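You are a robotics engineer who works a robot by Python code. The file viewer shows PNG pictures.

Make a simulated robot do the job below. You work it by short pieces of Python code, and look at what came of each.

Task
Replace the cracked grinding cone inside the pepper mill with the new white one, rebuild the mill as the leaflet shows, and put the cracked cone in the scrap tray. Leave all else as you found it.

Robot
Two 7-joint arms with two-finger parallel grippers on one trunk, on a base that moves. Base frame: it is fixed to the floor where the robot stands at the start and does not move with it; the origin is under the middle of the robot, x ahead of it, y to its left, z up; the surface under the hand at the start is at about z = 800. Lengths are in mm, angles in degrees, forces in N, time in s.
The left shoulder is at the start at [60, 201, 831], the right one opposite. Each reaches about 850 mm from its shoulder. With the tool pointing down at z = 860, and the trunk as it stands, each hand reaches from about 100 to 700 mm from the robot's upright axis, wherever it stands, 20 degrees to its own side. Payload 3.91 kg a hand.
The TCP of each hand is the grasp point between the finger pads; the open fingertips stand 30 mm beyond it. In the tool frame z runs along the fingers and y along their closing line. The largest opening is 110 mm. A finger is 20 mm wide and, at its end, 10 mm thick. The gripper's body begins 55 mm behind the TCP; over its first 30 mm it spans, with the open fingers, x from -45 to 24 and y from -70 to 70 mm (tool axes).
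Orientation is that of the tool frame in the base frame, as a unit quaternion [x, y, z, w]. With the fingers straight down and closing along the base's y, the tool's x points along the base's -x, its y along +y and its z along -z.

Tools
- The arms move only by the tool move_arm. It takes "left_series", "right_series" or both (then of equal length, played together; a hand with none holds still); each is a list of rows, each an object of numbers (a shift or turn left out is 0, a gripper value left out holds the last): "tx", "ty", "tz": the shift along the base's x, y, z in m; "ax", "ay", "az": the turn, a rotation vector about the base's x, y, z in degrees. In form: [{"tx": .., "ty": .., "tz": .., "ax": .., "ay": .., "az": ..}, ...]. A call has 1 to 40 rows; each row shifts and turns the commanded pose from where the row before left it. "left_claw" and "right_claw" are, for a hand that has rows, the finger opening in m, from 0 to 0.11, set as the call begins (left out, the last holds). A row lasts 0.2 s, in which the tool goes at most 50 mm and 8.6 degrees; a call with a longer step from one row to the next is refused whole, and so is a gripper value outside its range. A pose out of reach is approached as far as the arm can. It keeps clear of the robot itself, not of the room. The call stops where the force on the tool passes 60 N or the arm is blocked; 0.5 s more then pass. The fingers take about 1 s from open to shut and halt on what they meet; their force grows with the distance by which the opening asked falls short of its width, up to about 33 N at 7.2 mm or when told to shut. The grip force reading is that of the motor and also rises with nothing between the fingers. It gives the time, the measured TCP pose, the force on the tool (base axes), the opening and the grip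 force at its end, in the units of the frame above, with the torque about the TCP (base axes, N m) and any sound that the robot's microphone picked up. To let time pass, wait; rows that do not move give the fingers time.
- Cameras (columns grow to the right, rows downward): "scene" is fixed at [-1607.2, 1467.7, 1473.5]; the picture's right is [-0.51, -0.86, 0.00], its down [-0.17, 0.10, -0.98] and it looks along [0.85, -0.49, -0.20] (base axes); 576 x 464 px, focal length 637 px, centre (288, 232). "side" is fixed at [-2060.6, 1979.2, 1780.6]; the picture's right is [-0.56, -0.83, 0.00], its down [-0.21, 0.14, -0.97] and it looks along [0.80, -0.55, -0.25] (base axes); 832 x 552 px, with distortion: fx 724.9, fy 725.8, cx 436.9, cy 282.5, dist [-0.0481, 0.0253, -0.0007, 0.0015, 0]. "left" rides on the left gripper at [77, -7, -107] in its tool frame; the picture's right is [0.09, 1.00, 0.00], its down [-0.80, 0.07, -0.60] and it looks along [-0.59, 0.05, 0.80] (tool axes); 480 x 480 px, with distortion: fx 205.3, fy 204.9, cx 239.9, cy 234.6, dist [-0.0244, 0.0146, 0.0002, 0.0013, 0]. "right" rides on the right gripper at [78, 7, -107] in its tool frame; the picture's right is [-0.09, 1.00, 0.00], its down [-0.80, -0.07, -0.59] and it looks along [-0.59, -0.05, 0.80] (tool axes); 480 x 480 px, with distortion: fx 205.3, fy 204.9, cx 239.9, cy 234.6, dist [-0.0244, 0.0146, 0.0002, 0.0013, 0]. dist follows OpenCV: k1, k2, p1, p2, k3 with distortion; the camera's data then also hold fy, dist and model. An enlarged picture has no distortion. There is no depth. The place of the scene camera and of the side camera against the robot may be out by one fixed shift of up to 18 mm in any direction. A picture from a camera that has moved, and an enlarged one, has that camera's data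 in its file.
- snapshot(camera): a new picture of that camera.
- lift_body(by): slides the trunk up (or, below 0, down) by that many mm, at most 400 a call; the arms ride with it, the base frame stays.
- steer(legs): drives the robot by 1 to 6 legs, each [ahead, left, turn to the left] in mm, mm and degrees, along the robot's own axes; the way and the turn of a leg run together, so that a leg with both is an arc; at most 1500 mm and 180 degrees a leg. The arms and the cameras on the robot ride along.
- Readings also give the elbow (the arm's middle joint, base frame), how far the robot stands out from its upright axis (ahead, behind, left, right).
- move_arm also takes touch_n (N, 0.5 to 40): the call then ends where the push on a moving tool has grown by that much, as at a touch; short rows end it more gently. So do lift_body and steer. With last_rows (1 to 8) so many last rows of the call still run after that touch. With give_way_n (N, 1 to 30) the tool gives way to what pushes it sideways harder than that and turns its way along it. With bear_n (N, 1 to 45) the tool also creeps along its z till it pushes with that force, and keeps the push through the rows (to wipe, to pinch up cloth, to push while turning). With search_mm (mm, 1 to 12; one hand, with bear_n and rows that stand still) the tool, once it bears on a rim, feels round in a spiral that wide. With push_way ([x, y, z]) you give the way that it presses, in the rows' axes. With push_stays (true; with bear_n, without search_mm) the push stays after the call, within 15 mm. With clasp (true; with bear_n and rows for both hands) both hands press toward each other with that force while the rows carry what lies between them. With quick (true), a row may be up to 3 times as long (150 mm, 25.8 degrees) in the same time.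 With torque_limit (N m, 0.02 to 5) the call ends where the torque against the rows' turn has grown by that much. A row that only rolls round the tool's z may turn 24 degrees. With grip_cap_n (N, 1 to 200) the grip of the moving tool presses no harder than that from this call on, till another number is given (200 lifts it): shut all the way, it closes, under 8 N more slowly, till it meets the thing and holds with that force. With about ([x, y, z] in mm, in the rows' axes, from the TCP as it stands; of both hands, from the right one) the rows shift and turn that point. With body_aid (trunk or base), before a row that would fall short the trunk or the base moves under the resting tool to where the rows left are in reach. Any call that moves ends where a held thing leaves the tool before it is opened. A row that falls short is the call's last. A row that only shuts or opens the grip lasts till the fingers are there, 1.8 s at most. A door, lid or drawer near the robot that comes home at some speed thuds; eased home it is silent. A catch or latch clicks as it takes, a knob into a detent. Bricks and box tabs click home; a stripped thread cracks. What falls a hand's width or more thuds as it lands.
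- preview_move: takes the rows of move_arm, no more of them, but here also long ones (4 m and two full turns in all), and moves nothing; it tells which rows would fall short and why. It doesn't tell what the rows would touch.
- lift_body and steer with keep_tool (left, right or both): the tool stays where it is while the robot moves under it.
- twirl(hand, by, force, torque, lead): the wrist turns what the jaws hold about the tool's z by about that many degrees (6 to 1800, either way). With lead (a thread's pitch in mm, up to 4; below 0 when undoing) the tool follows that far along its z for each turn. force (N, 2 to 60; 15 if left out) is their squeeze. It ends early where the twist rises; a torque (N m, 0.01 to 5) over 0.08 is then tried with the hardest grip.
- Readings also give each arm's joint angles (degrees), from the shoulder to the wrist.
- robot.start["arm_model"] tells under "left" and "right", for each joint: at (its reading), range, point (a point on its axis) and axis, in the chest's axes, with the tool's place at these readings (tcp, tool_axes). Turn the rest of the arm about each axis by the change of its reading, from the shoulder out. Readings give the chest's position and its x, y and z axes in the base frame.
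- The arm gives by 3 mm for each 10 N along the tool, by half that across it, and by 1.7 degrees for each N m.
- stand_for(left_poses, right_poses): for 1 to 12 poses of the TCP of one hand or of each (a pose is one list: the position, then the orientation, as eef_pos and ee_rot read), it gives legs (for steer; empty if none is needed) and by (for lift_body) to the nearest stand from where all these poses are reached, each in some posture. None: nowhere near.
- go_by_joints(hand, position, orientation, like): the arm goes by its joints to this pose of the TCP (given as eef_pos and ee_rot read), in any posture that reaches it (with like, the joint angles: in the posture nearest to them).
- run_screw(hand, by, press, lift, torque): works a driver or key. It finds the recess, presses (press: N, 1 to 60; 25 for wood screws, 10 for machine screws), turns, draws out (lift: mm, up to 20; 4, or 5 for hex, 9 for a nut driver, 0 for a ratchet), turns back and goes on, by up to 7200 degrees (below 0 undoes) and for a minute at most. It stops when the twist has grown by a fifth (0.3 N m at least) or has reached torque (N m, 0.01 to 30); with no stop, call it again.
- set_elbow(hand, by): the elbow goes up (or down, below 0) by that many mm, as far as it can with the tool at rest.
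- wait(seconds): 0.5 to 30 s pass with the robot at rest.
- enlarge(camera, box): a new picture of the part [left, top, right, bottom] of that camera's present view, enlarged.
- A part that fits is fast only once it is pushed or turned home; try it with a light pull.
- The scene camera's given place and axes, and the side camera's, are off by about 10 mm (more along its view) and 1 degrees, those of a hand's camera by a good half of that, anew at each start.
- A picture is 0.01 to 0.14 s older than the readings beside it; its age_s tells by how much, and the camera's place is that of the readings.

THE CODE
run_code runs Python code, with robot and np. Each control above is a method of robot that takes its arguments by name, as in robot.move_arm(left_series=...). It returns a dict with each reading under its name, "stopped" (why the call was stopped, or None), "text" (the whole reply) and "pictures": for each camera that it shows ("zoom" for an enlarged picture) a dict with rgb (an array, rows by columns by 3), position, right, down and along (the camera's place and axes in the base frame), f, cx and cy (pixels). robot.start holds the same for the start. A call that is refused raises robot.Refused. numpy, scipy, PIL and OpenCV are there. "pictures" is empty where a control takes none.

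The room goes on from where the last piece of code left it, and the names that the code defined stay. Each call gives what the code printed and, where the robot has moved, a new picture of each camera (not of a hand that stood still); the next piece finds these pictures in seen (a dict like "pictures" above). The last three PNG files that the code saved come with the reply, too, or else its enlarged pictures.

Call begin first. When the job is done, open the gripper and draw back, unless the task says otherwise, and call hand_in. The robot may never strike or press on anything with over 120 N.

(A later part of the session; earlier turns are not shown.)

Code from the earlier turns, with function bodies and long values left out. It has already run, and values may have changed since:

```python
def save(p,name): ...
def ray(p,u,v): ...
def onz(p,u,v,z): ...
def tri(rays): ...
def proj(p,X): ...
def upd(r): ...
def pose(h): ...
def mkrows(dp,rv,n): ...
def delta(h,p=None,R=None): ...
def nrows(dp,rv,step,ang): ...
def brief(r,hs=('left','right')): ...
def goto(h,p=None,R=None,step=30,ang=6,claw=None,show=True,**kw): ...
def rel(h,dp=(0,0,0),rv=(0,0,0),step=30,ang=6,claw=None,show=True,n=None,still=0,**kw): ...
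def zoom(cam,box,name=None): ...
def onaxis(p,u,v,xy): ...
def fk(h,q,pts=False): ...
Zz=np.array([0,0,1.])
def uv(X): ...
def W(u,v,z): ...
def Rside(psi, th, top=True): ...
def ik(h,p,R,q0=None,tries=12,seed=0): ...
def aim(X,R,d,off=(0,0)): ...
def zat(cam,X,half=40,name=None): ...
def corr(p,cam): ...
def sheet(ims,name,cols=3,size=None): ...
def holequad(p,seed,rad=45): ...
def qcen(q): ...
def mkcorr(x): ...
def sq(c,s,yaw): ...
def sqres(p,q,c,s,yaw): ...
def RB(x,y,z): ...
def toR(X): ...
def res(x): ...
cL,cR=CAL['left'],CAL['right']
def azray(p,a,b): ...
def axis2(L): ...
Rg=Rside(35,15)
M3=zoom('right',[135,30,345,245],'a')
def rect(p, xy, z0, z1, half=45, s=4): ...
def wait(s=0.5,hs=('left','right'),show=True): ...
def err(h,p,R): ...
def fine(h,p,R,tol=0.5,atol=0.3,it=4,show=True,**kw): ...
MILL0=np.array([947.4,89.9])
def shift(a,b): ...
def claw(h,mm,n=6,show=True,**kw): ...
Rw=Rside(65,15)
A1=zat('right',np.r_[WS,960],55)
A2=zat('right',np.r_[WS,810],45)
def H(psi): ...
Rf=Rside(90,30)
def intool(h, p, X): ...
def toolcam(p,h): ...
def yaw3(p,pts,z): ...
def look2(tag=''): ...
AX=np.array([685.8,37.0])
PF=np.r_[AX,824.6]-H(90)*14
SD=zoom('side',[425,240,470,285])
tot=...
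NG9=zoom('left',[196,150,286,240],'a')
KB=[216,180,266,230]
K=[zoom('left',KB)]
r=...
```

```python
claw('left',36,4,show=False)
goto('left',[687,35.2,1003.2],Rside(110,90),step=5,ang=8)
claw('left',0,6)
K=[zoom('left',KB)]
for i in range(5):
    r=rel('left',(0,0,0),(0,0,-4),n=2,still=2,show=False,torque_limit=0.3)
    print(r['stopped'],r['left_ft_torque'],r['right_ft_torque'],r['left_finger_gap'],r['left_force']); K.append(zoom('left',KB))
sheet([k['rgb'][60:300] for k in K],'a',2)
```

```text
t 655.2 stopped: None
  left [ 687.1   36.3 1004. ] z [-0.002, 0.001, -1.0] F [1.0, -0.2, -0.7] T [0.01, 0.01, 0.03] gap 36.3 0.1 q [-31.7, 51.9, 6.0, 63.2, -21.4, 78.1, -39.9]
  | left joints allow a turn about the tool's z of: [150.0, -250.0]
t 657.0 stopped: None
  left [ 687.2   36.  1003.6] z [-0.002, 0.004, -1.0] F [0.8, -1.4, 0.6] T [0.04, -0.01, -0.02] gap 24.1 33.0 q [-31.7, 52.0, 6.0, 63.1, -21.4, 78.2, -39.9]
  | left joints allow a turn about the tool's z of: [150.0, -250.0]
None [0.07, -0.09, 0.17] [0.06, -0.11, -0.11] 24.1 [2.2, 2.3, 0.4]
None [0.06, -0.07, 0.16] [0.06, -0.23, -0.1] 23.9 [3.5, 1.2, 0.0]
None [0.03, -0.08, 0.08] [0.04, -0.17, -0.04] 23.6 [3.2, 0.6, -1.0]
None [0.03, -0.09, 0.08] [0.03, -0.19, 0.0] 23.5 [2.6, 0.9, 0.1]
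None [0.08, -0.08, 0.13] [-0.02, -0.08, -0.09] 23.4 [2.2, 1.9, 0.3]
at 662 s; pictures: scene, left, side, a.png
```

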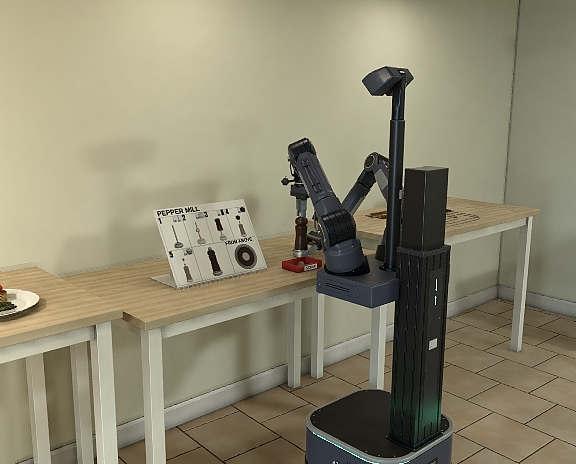

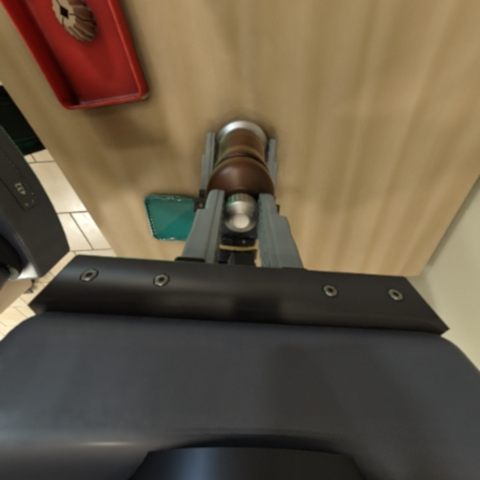

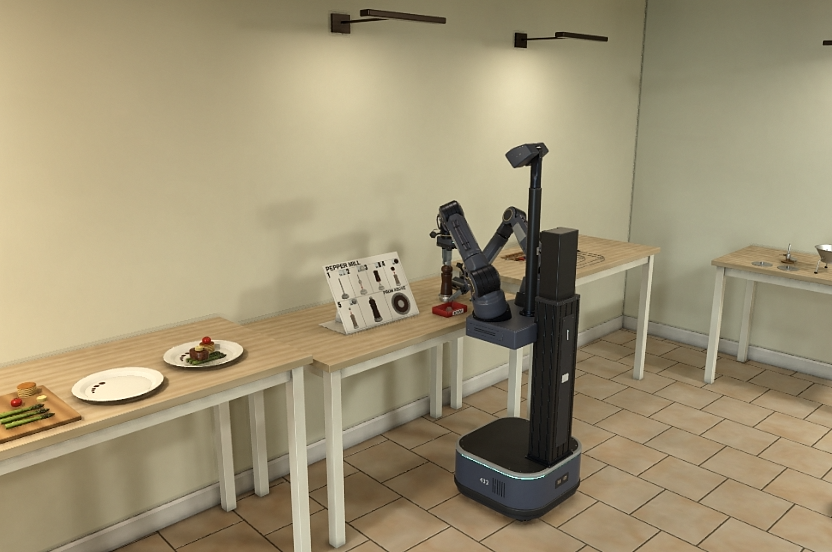

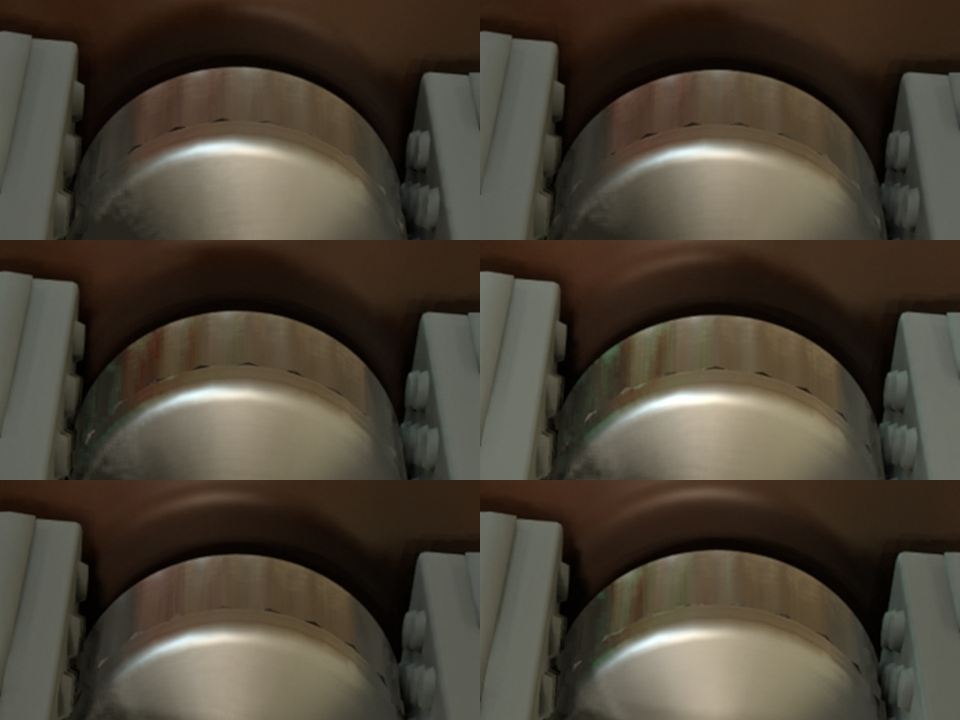

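```python
claw('left',50,5)
rel('left',(0,0,50),step=10)
goto('left',RB(420,150,1150),Rside(170,90),step=25,ang=7)
claw('right',76,3,show=False); claw('right',110,4,show=False)
rel('right',(0,0,12),step=5,show=False)
goto('right',PF-H(90)*90+Zz*70,Rf,step=15)
goto('right',np.r_[AX,916]-H(65)*120,Rw,step=15,ang=5)
A3=zat('right',np.r_[AX,960],55); A4=zat('right',np.r_[AX,810],45)
sheet([A1,A3,A2,A4],'a',2)
zoom('side',[425,240,470,285],'b')
```

```text
t 663.7 stopped: None
  left [ 685.6   34.7 1003.7] z [-0.001, 0.001, -1.0] F [-0.4, 0.1, 0.0] T [0.01, 0.02, -0.04] gap 50.3 0.0 q [-29.8, 52.2, 10.1, 63.1, -24.4, 78.9, -58.3]
  | left joints allow a turn about the tool's z of: [130.0, -270.0]
t 665.1 stopped: None
  left [ 686.2   35.2 1055.2] z [-0.001, 0.001, -1.0] F [-0.3, 0.2, 0.3] T [0.05, 0.01, -0.01] gap 50.3 0.1 q [-31.4, 50.6, 10.6, 56.7, -23.7, 86.8, -59.5]
  | left joints allow a turn about the tool's z of: [120.0, -260.0]
t 668.1 stopped: None
  left [ 551.6  227.1 1146.8] z [-0.002, 0.004, -1.0] F [0.2, 0.1, 0.1] T [0.03, 0.01, 0.02] gap 50.3 0.0 q [-28.5, 14.6, -5.9, 83.3, -17.1, 90.2, 1.9]
  | left joints allow a turn about the tool's z of: [180.0, -180.0]
t 674.4 stopped: None
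  right [684.5 -66.4 898.2] z [-0.002, 0.865, -0.501] F [0.2, 0.0, -0.4] T [0.0, -0.01, -0.03] gap 109.7 0.0 q [19.2, 39.5, -0.8, 100.8, 52.0, 56.2, 43.3]
  | right joints allow a turn about the tool's z of: [140.0, -300.0]
t 676.7 stopped: None
  right [635.2 -72.8 915.3] z [0.4, 0.878, -0.263] F [0.2, -1.3, 0.2] T [-0.02, 0.02, -0.04] gap 109.7 0.0 q [34.9, 34.7, 9.3, 126.9, 92.0, 51.3, 7.8]
  | right joints allow a turn about the tool's z of: [160.0, -180.0]
at 677 s; pictures: scene, right, left, side, a.png, b.png
```

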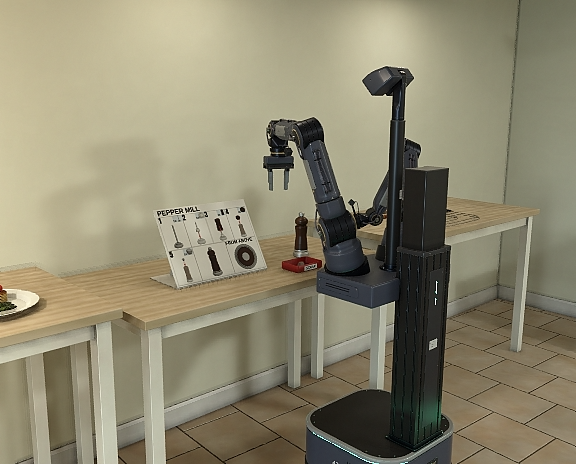

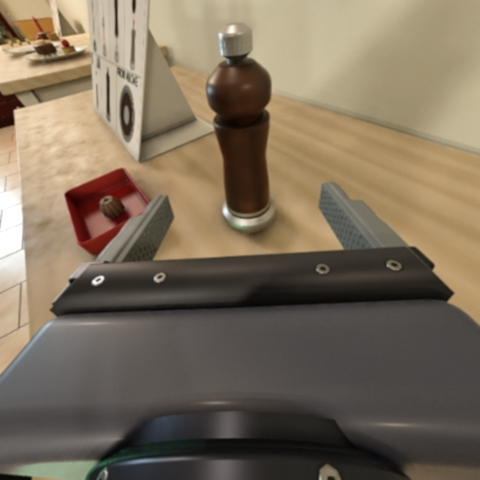

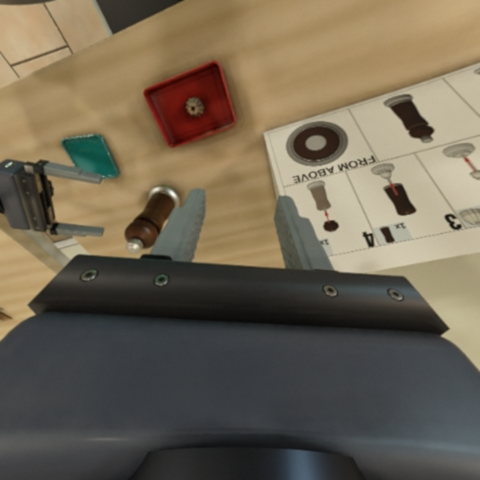

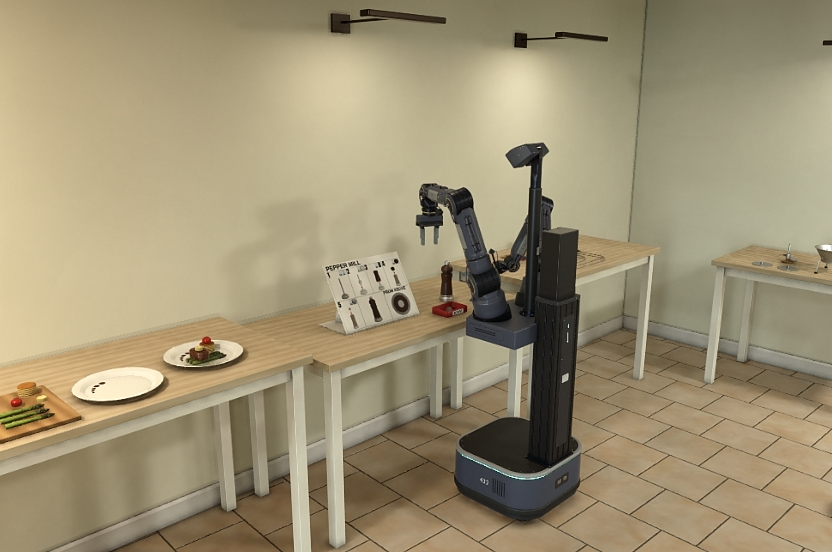

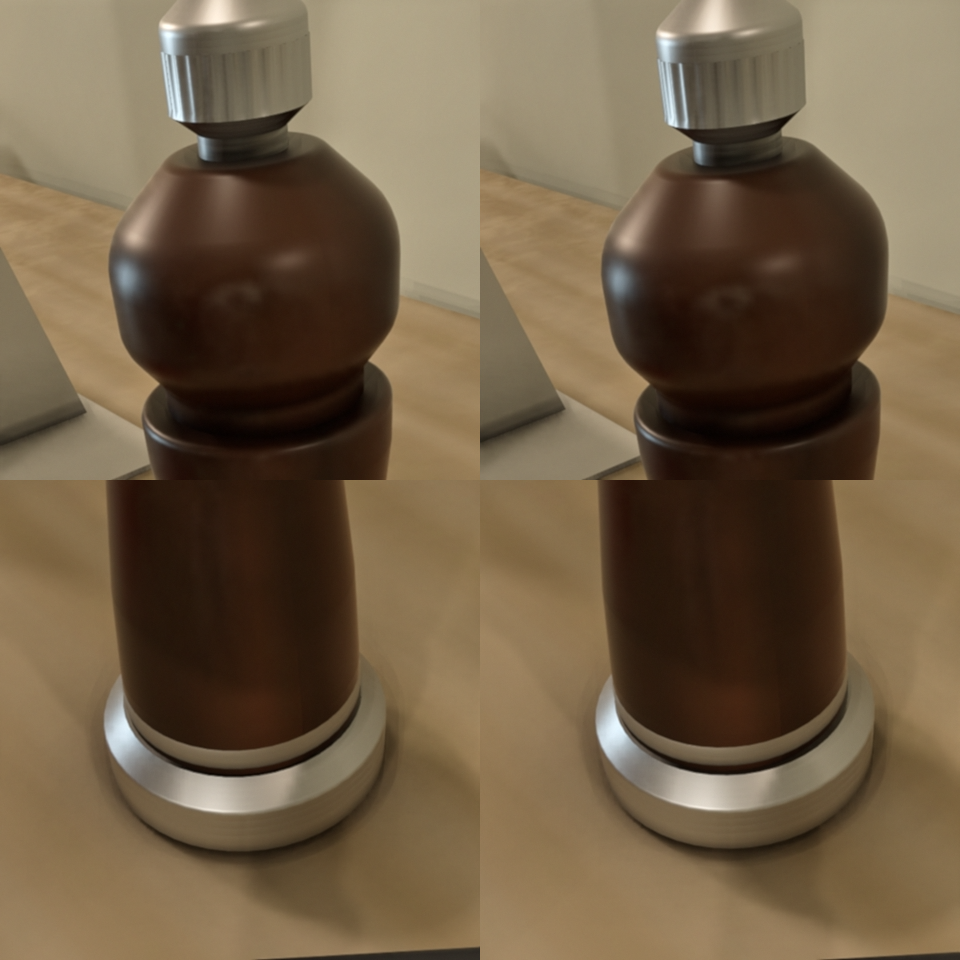

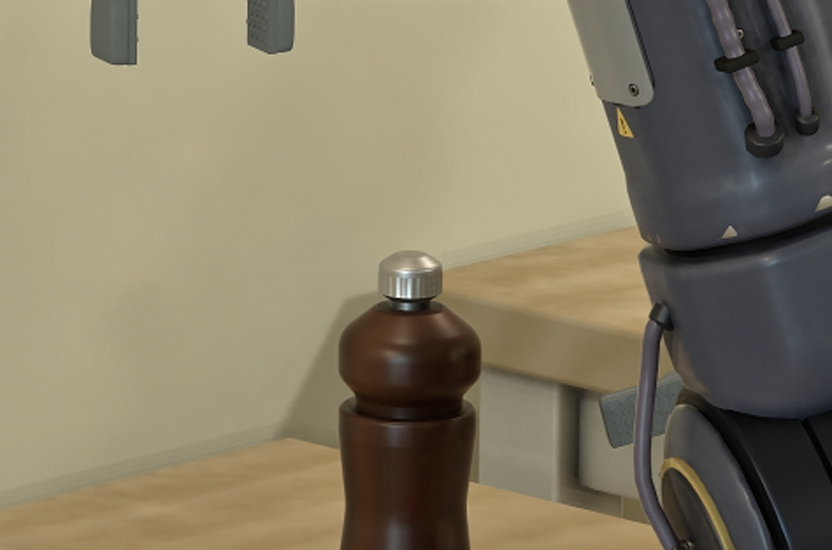

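```python
o,h,s=azray(cR(A3),(121,268),(408,245)); print(o+h*(55.7/2/s))
o,h,s=azray(cR(A1),(109,268),(400,243)); print(o+h*(55.7/2/s))
AX=np.array([686.6,36.5])
Pg=np.r_[AX,890]
goto('right',aim(Pg,Rw,40),Rw,step=18)
goto('right',Pg,Rw,step=8)
claw('right',56,4,show=False); claw('right',0,6)
rel('right',(0,0,12),step=3,still=2)
rel('right',(0,0,20),step=6)
wait(0.6,('right',))
zoom('side',[420,245,480,310],'b')
```

```text
[689.39  35.03]
[684.96  37.77]
t 678.2 stopped: None
  right [670.1   2.2 901. ] z [0.41, 0.876, -0.254] F [0.1, 0.1, 0.2] T [0.02, 0.03, -0.02] gap 109.7 0.0 q [25.5, 44.1, 13.9, 120.8, 107.7, 44.9, -0.1]
  | right joints allow a turn about the tool's z of: [250.0, -180.0]
t 680.2 stopped: None
  right [686.5  35.6 889.6] z [0.413, 0.874, -0.257] F [-0.1, 0.1, 0.0] T [0.02, 0.0, 0.04] gap 109.7 0.0 q [21.1, 49.1, 14.8, 116.3, 113.3, 42.9, -3.4]
  | right joints allow a turn about the tool's z of: [250.0, -180.0]
t 683.8 stopped: None
  right [686.   35.8 889.7] z [0.41, 0.875, -0.259] F [-2.1, 1.5, 0.9] T [0.05, 0.04, 0.02] gap 49.9 32.6 q [21.2, 49.0, 14.8, 116.2, 112.8, 42.7, -2.8]
  | right joints allow a turn about the tool's z of: [250.0, -180.0]
t 685.1 stopped: None
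  right [688.6  36.5 900.6] z [0.411, 0.874, -0.257] F [-0.4, -0.1, -9.6] T [-0.04, 0.01, -0.03] gap 49.2 29.6 q [20.9, 47.3, 15.2, 116.7, 112.8, 42.0, -1.6]
  | right joints allow a turn about the tool's z of: [250.0, -180.0]
t 686.3 stopped: None
  right [686.2  36.6 920.6] z [0.411, 0.874, -0.257] F [0.2, -0.2, -9.0] T [-0.02, 0.0, 0.01] gap 49.2 30.0 q [20.4, 43.9, 16.2, 117.8, 112.6, 40.6, 0.9]
  | right joints allow a turn about the tool's z of: [240.0, -240.0]
t 686.9 stopped: None
  right [686.4  36.5 920.5] z [0.411, 0.874, -0.257] F [-0.5, -0.7, -8.3] T [0.03, 0.0, 0.03] gap 49.2 30.1 q [20.4, 43.9, 16.2, 117.8, 112.6, 40.6, 0.9]
at 687 s; pictures: scene, right, side, b.png
```

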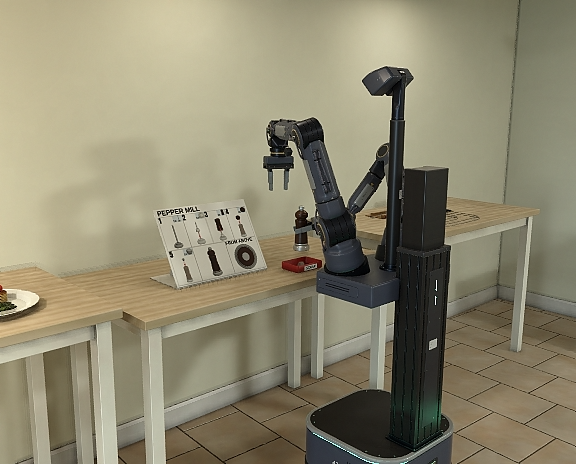

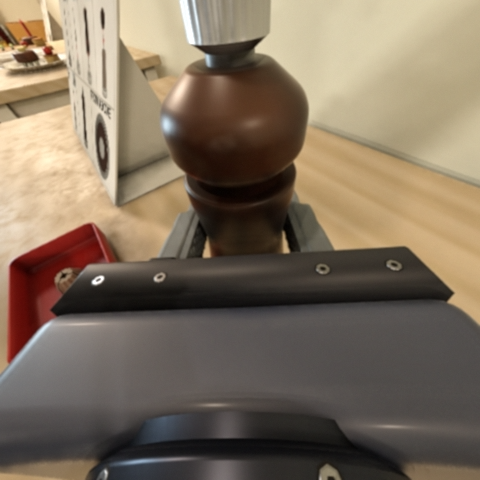

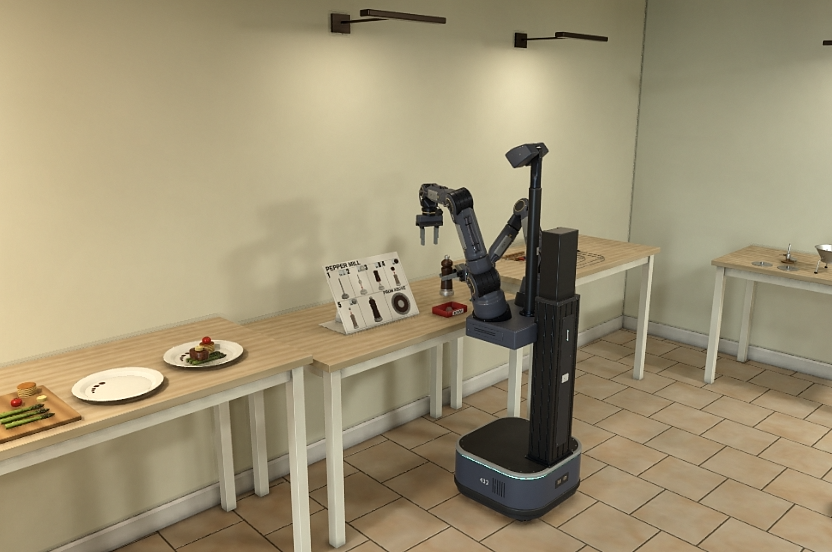

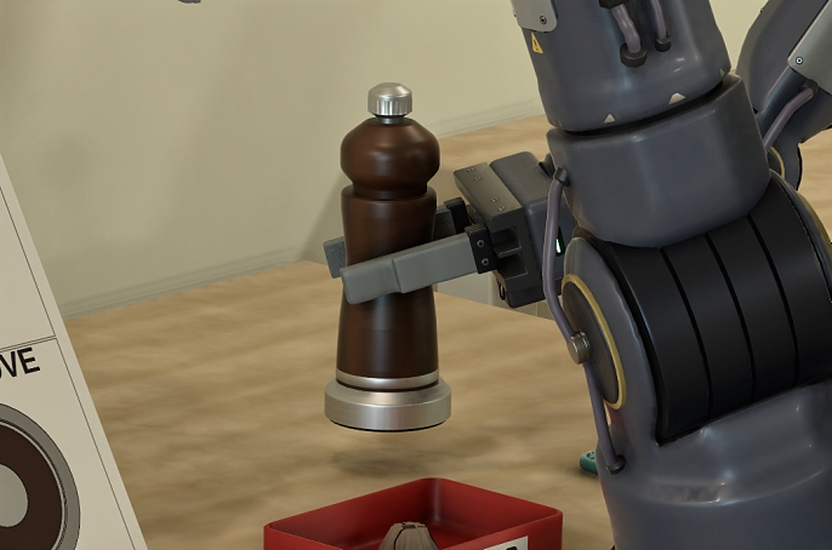

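```python
Pb=np.r_[MILL0,921]-H(35)*2.5
goto('right',Pb,Rg,step=14,ang=3)
goto('right',Pb-Zz*21,Rg,step=6)
r=rel('right',(0,0,-20),step=1.2,touch_n=7)
rel('right',(0,0,-2),n=2,still=2)
```

```text
t 691.2 stopped: None
  right [946.3  86.9 920. ] z [0.793, 0.552, -0.256] F [0.0, -0.2, -8.7] T [-0.03, 0.02, -0.01] gap 49.2 30.2 q [1.0, 65.1, 7.7, 68.5, 152.2, 22.5, -5.8]
  | right joints allow a turn about the tool's z of: [200.0, -260.0]
t 692.3 stopped: None
  right [943.9  90.1 897.7] z [0.79, 0.551, -0.268] F [0.3, -1.1, -8.4] T [0.02, -0.02, -0.01] gap 49.2 29.2 q [0.9, 67.3, 6.9, 68.1, 152.6, 23.9, -6.3]
  | right joints allow a turn about the tool's z of: [210.0, -250.0]
t 694.9 stopped: stopped in row 10 (right hand): the force on the tool changed by as much as was asked; the commanded pose now lies on the row's line, as far along as the tool got
  right [942.8  89.1 891.9] z [0.791, 0.552, -0.262] F [-0.4, -1.3, -4.8] T [-0.01, -0.09, -0.01] gap 49.2 29.8 q [1.2, 68.2, 6.8, 67.6, 152.1, 24.5, -6.2]
  | right joints allow a turn about the tool's z of: [210.0, -250.0]
  | stopped in row 10 (right hand): the force on the tool changed by as much as was asked; the commanded pose now lies on the row's line, as far along as the tool got
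t 695.8 stopped: None
  right [942.8  89.3 891.9] z [0.792, 0.55, -0.265] F [-0.9, -1.3, -1.8] T [-0.09, -0.06, -0.01] gap 49.2 29.7 q [1.1, 68.2, 6.7, 67.5, 152.3, 24.4, -6.3]
  | right joints allow a turn about the tool's z of: [210.0, -250.0]
at 696 s; pictures: scene, right, side
```

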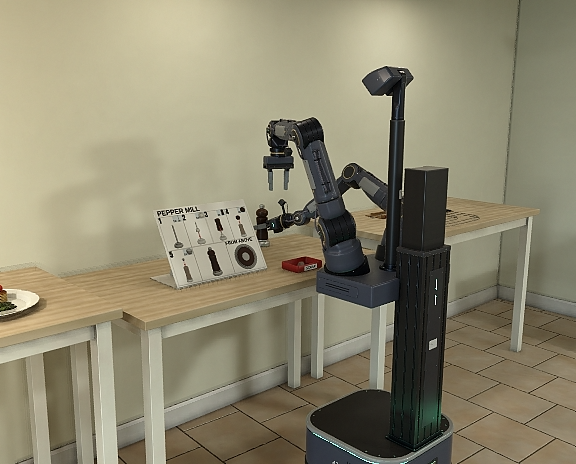

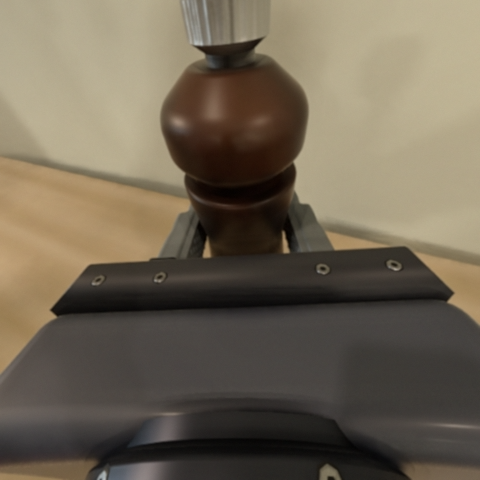

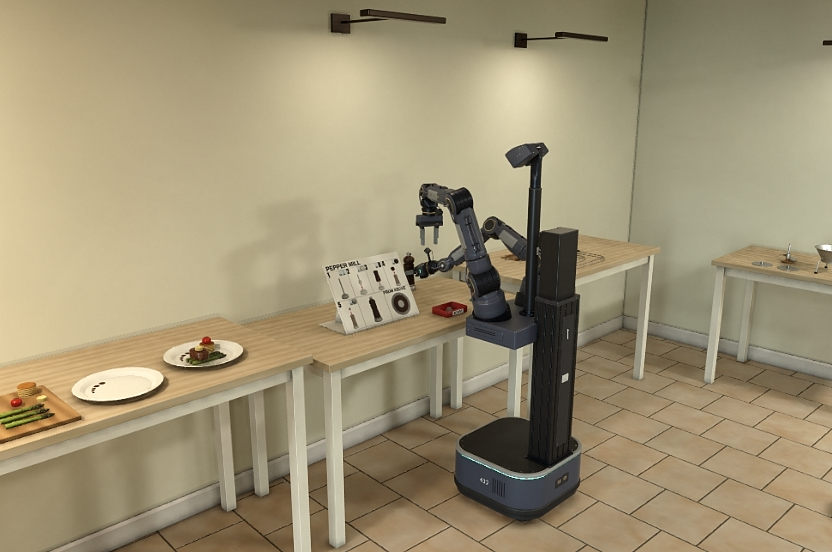

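```python
claw('right',56,4,show=False); claw('right',110,4,show=False)
goto('right',aim(np.r_[MILL0,890],Rg,120),Rg,step=15)
F1=zoom('right',[135,30,345,245])
goto('right',RB(520,-220,1080),Rside(50,30),step=25)
claw('left',110,4,show=False)
wait(1)
F2=zoom('left',[50,40,270,260])
sheet([M3,F1,F2],'a')
zoom('scene',[240,190,350,290],'b')
```

```text
t 701.6 stopped: None
  right [854.   23.1 921.5] z [0.791, 0.556, -0.257] F [0.5, 0.2, -0.3] T [-0.03, -0.01, -0.02] gap 110.0 0.1 q [4.6, 51.7, 4.4, 96.6, 153.8, 37.7, -8.3]
  | right joints allow a turn about the tool's z of: [210.0, -240.0]
t 704.1 stopped: None
  right [ 727.9 -119.4 1074.8] z [0.558, 0.662, -0.501] F [-0.3, 0.0, -0.4] T [0.01, 0.02, 0.01] gap 110.0 0.0 q [28.5, 9.2, 17.0, 109.6, 54.8, 31.2, 80.5]
  | right joints allow a turn about the tool's z of: [90.0, -350.0]
t 706.8 stopped: None
  left [ 552.9  227.5 1146.4] z [-0.008, 0.005, -1.0] F [-0.8, 0.2, 0.4] T [0.02, 0.05, -0.02] gap 110.0 0.0 q [-28.5, 15.0, -5.9, 82.9, -17.1, 90.5, 1.8]
  right [ 728.2 -119.1 1074.8] z [0.559, 0.66, -0.502] F [-0.3, -1.2, -0.1] T [0.0, 0.0, 0.02] gap 110.0 0.1 q [28.5, 9.2, 17.1, 109.5, 54.8, 31.2, 80.4]
at 707 s; pictures: scene, right, left, side, a.png, b.png
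```

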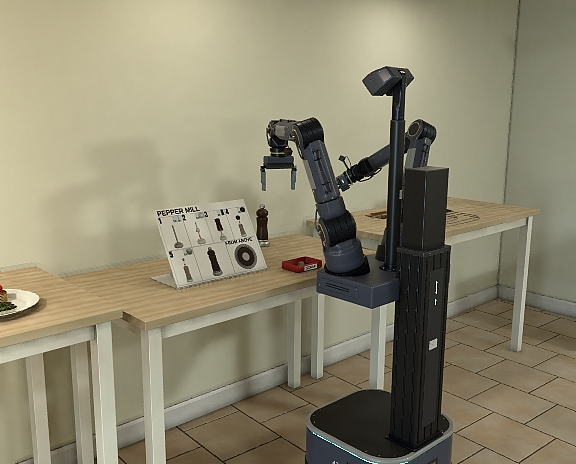

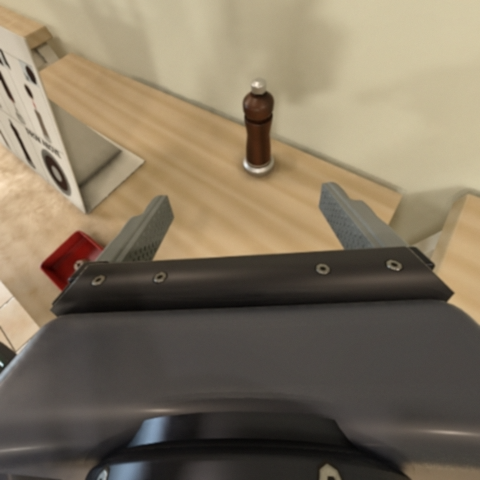

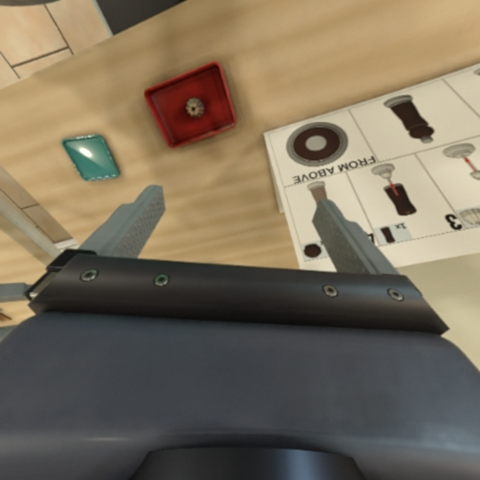

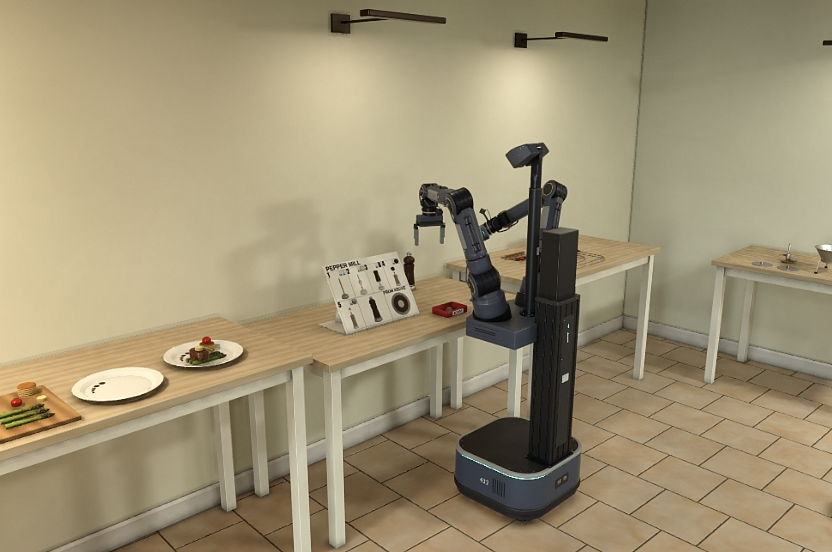

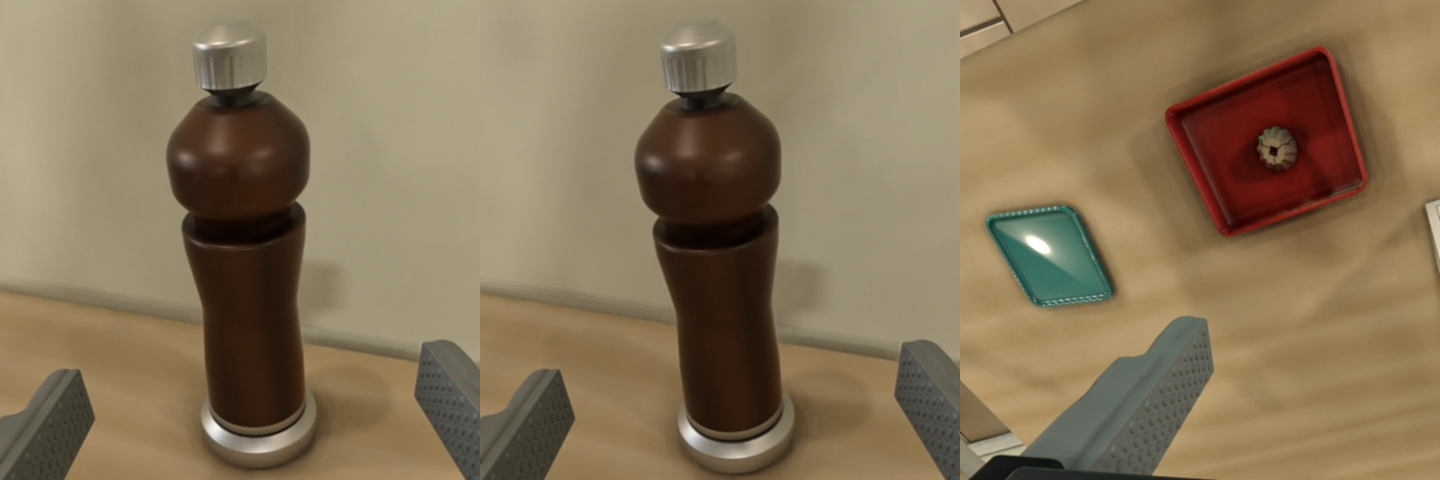

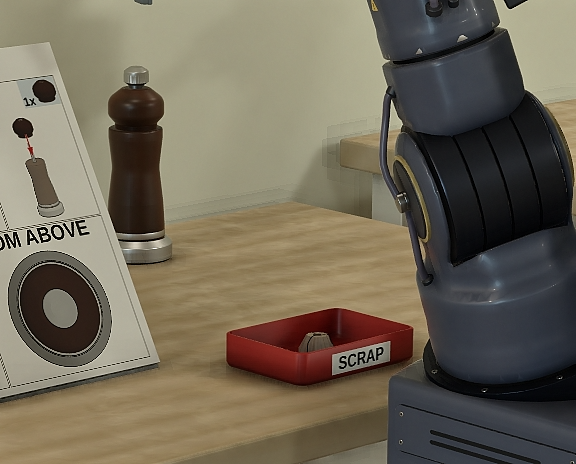

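Request:
hand_in()

```text
Handed in.
```

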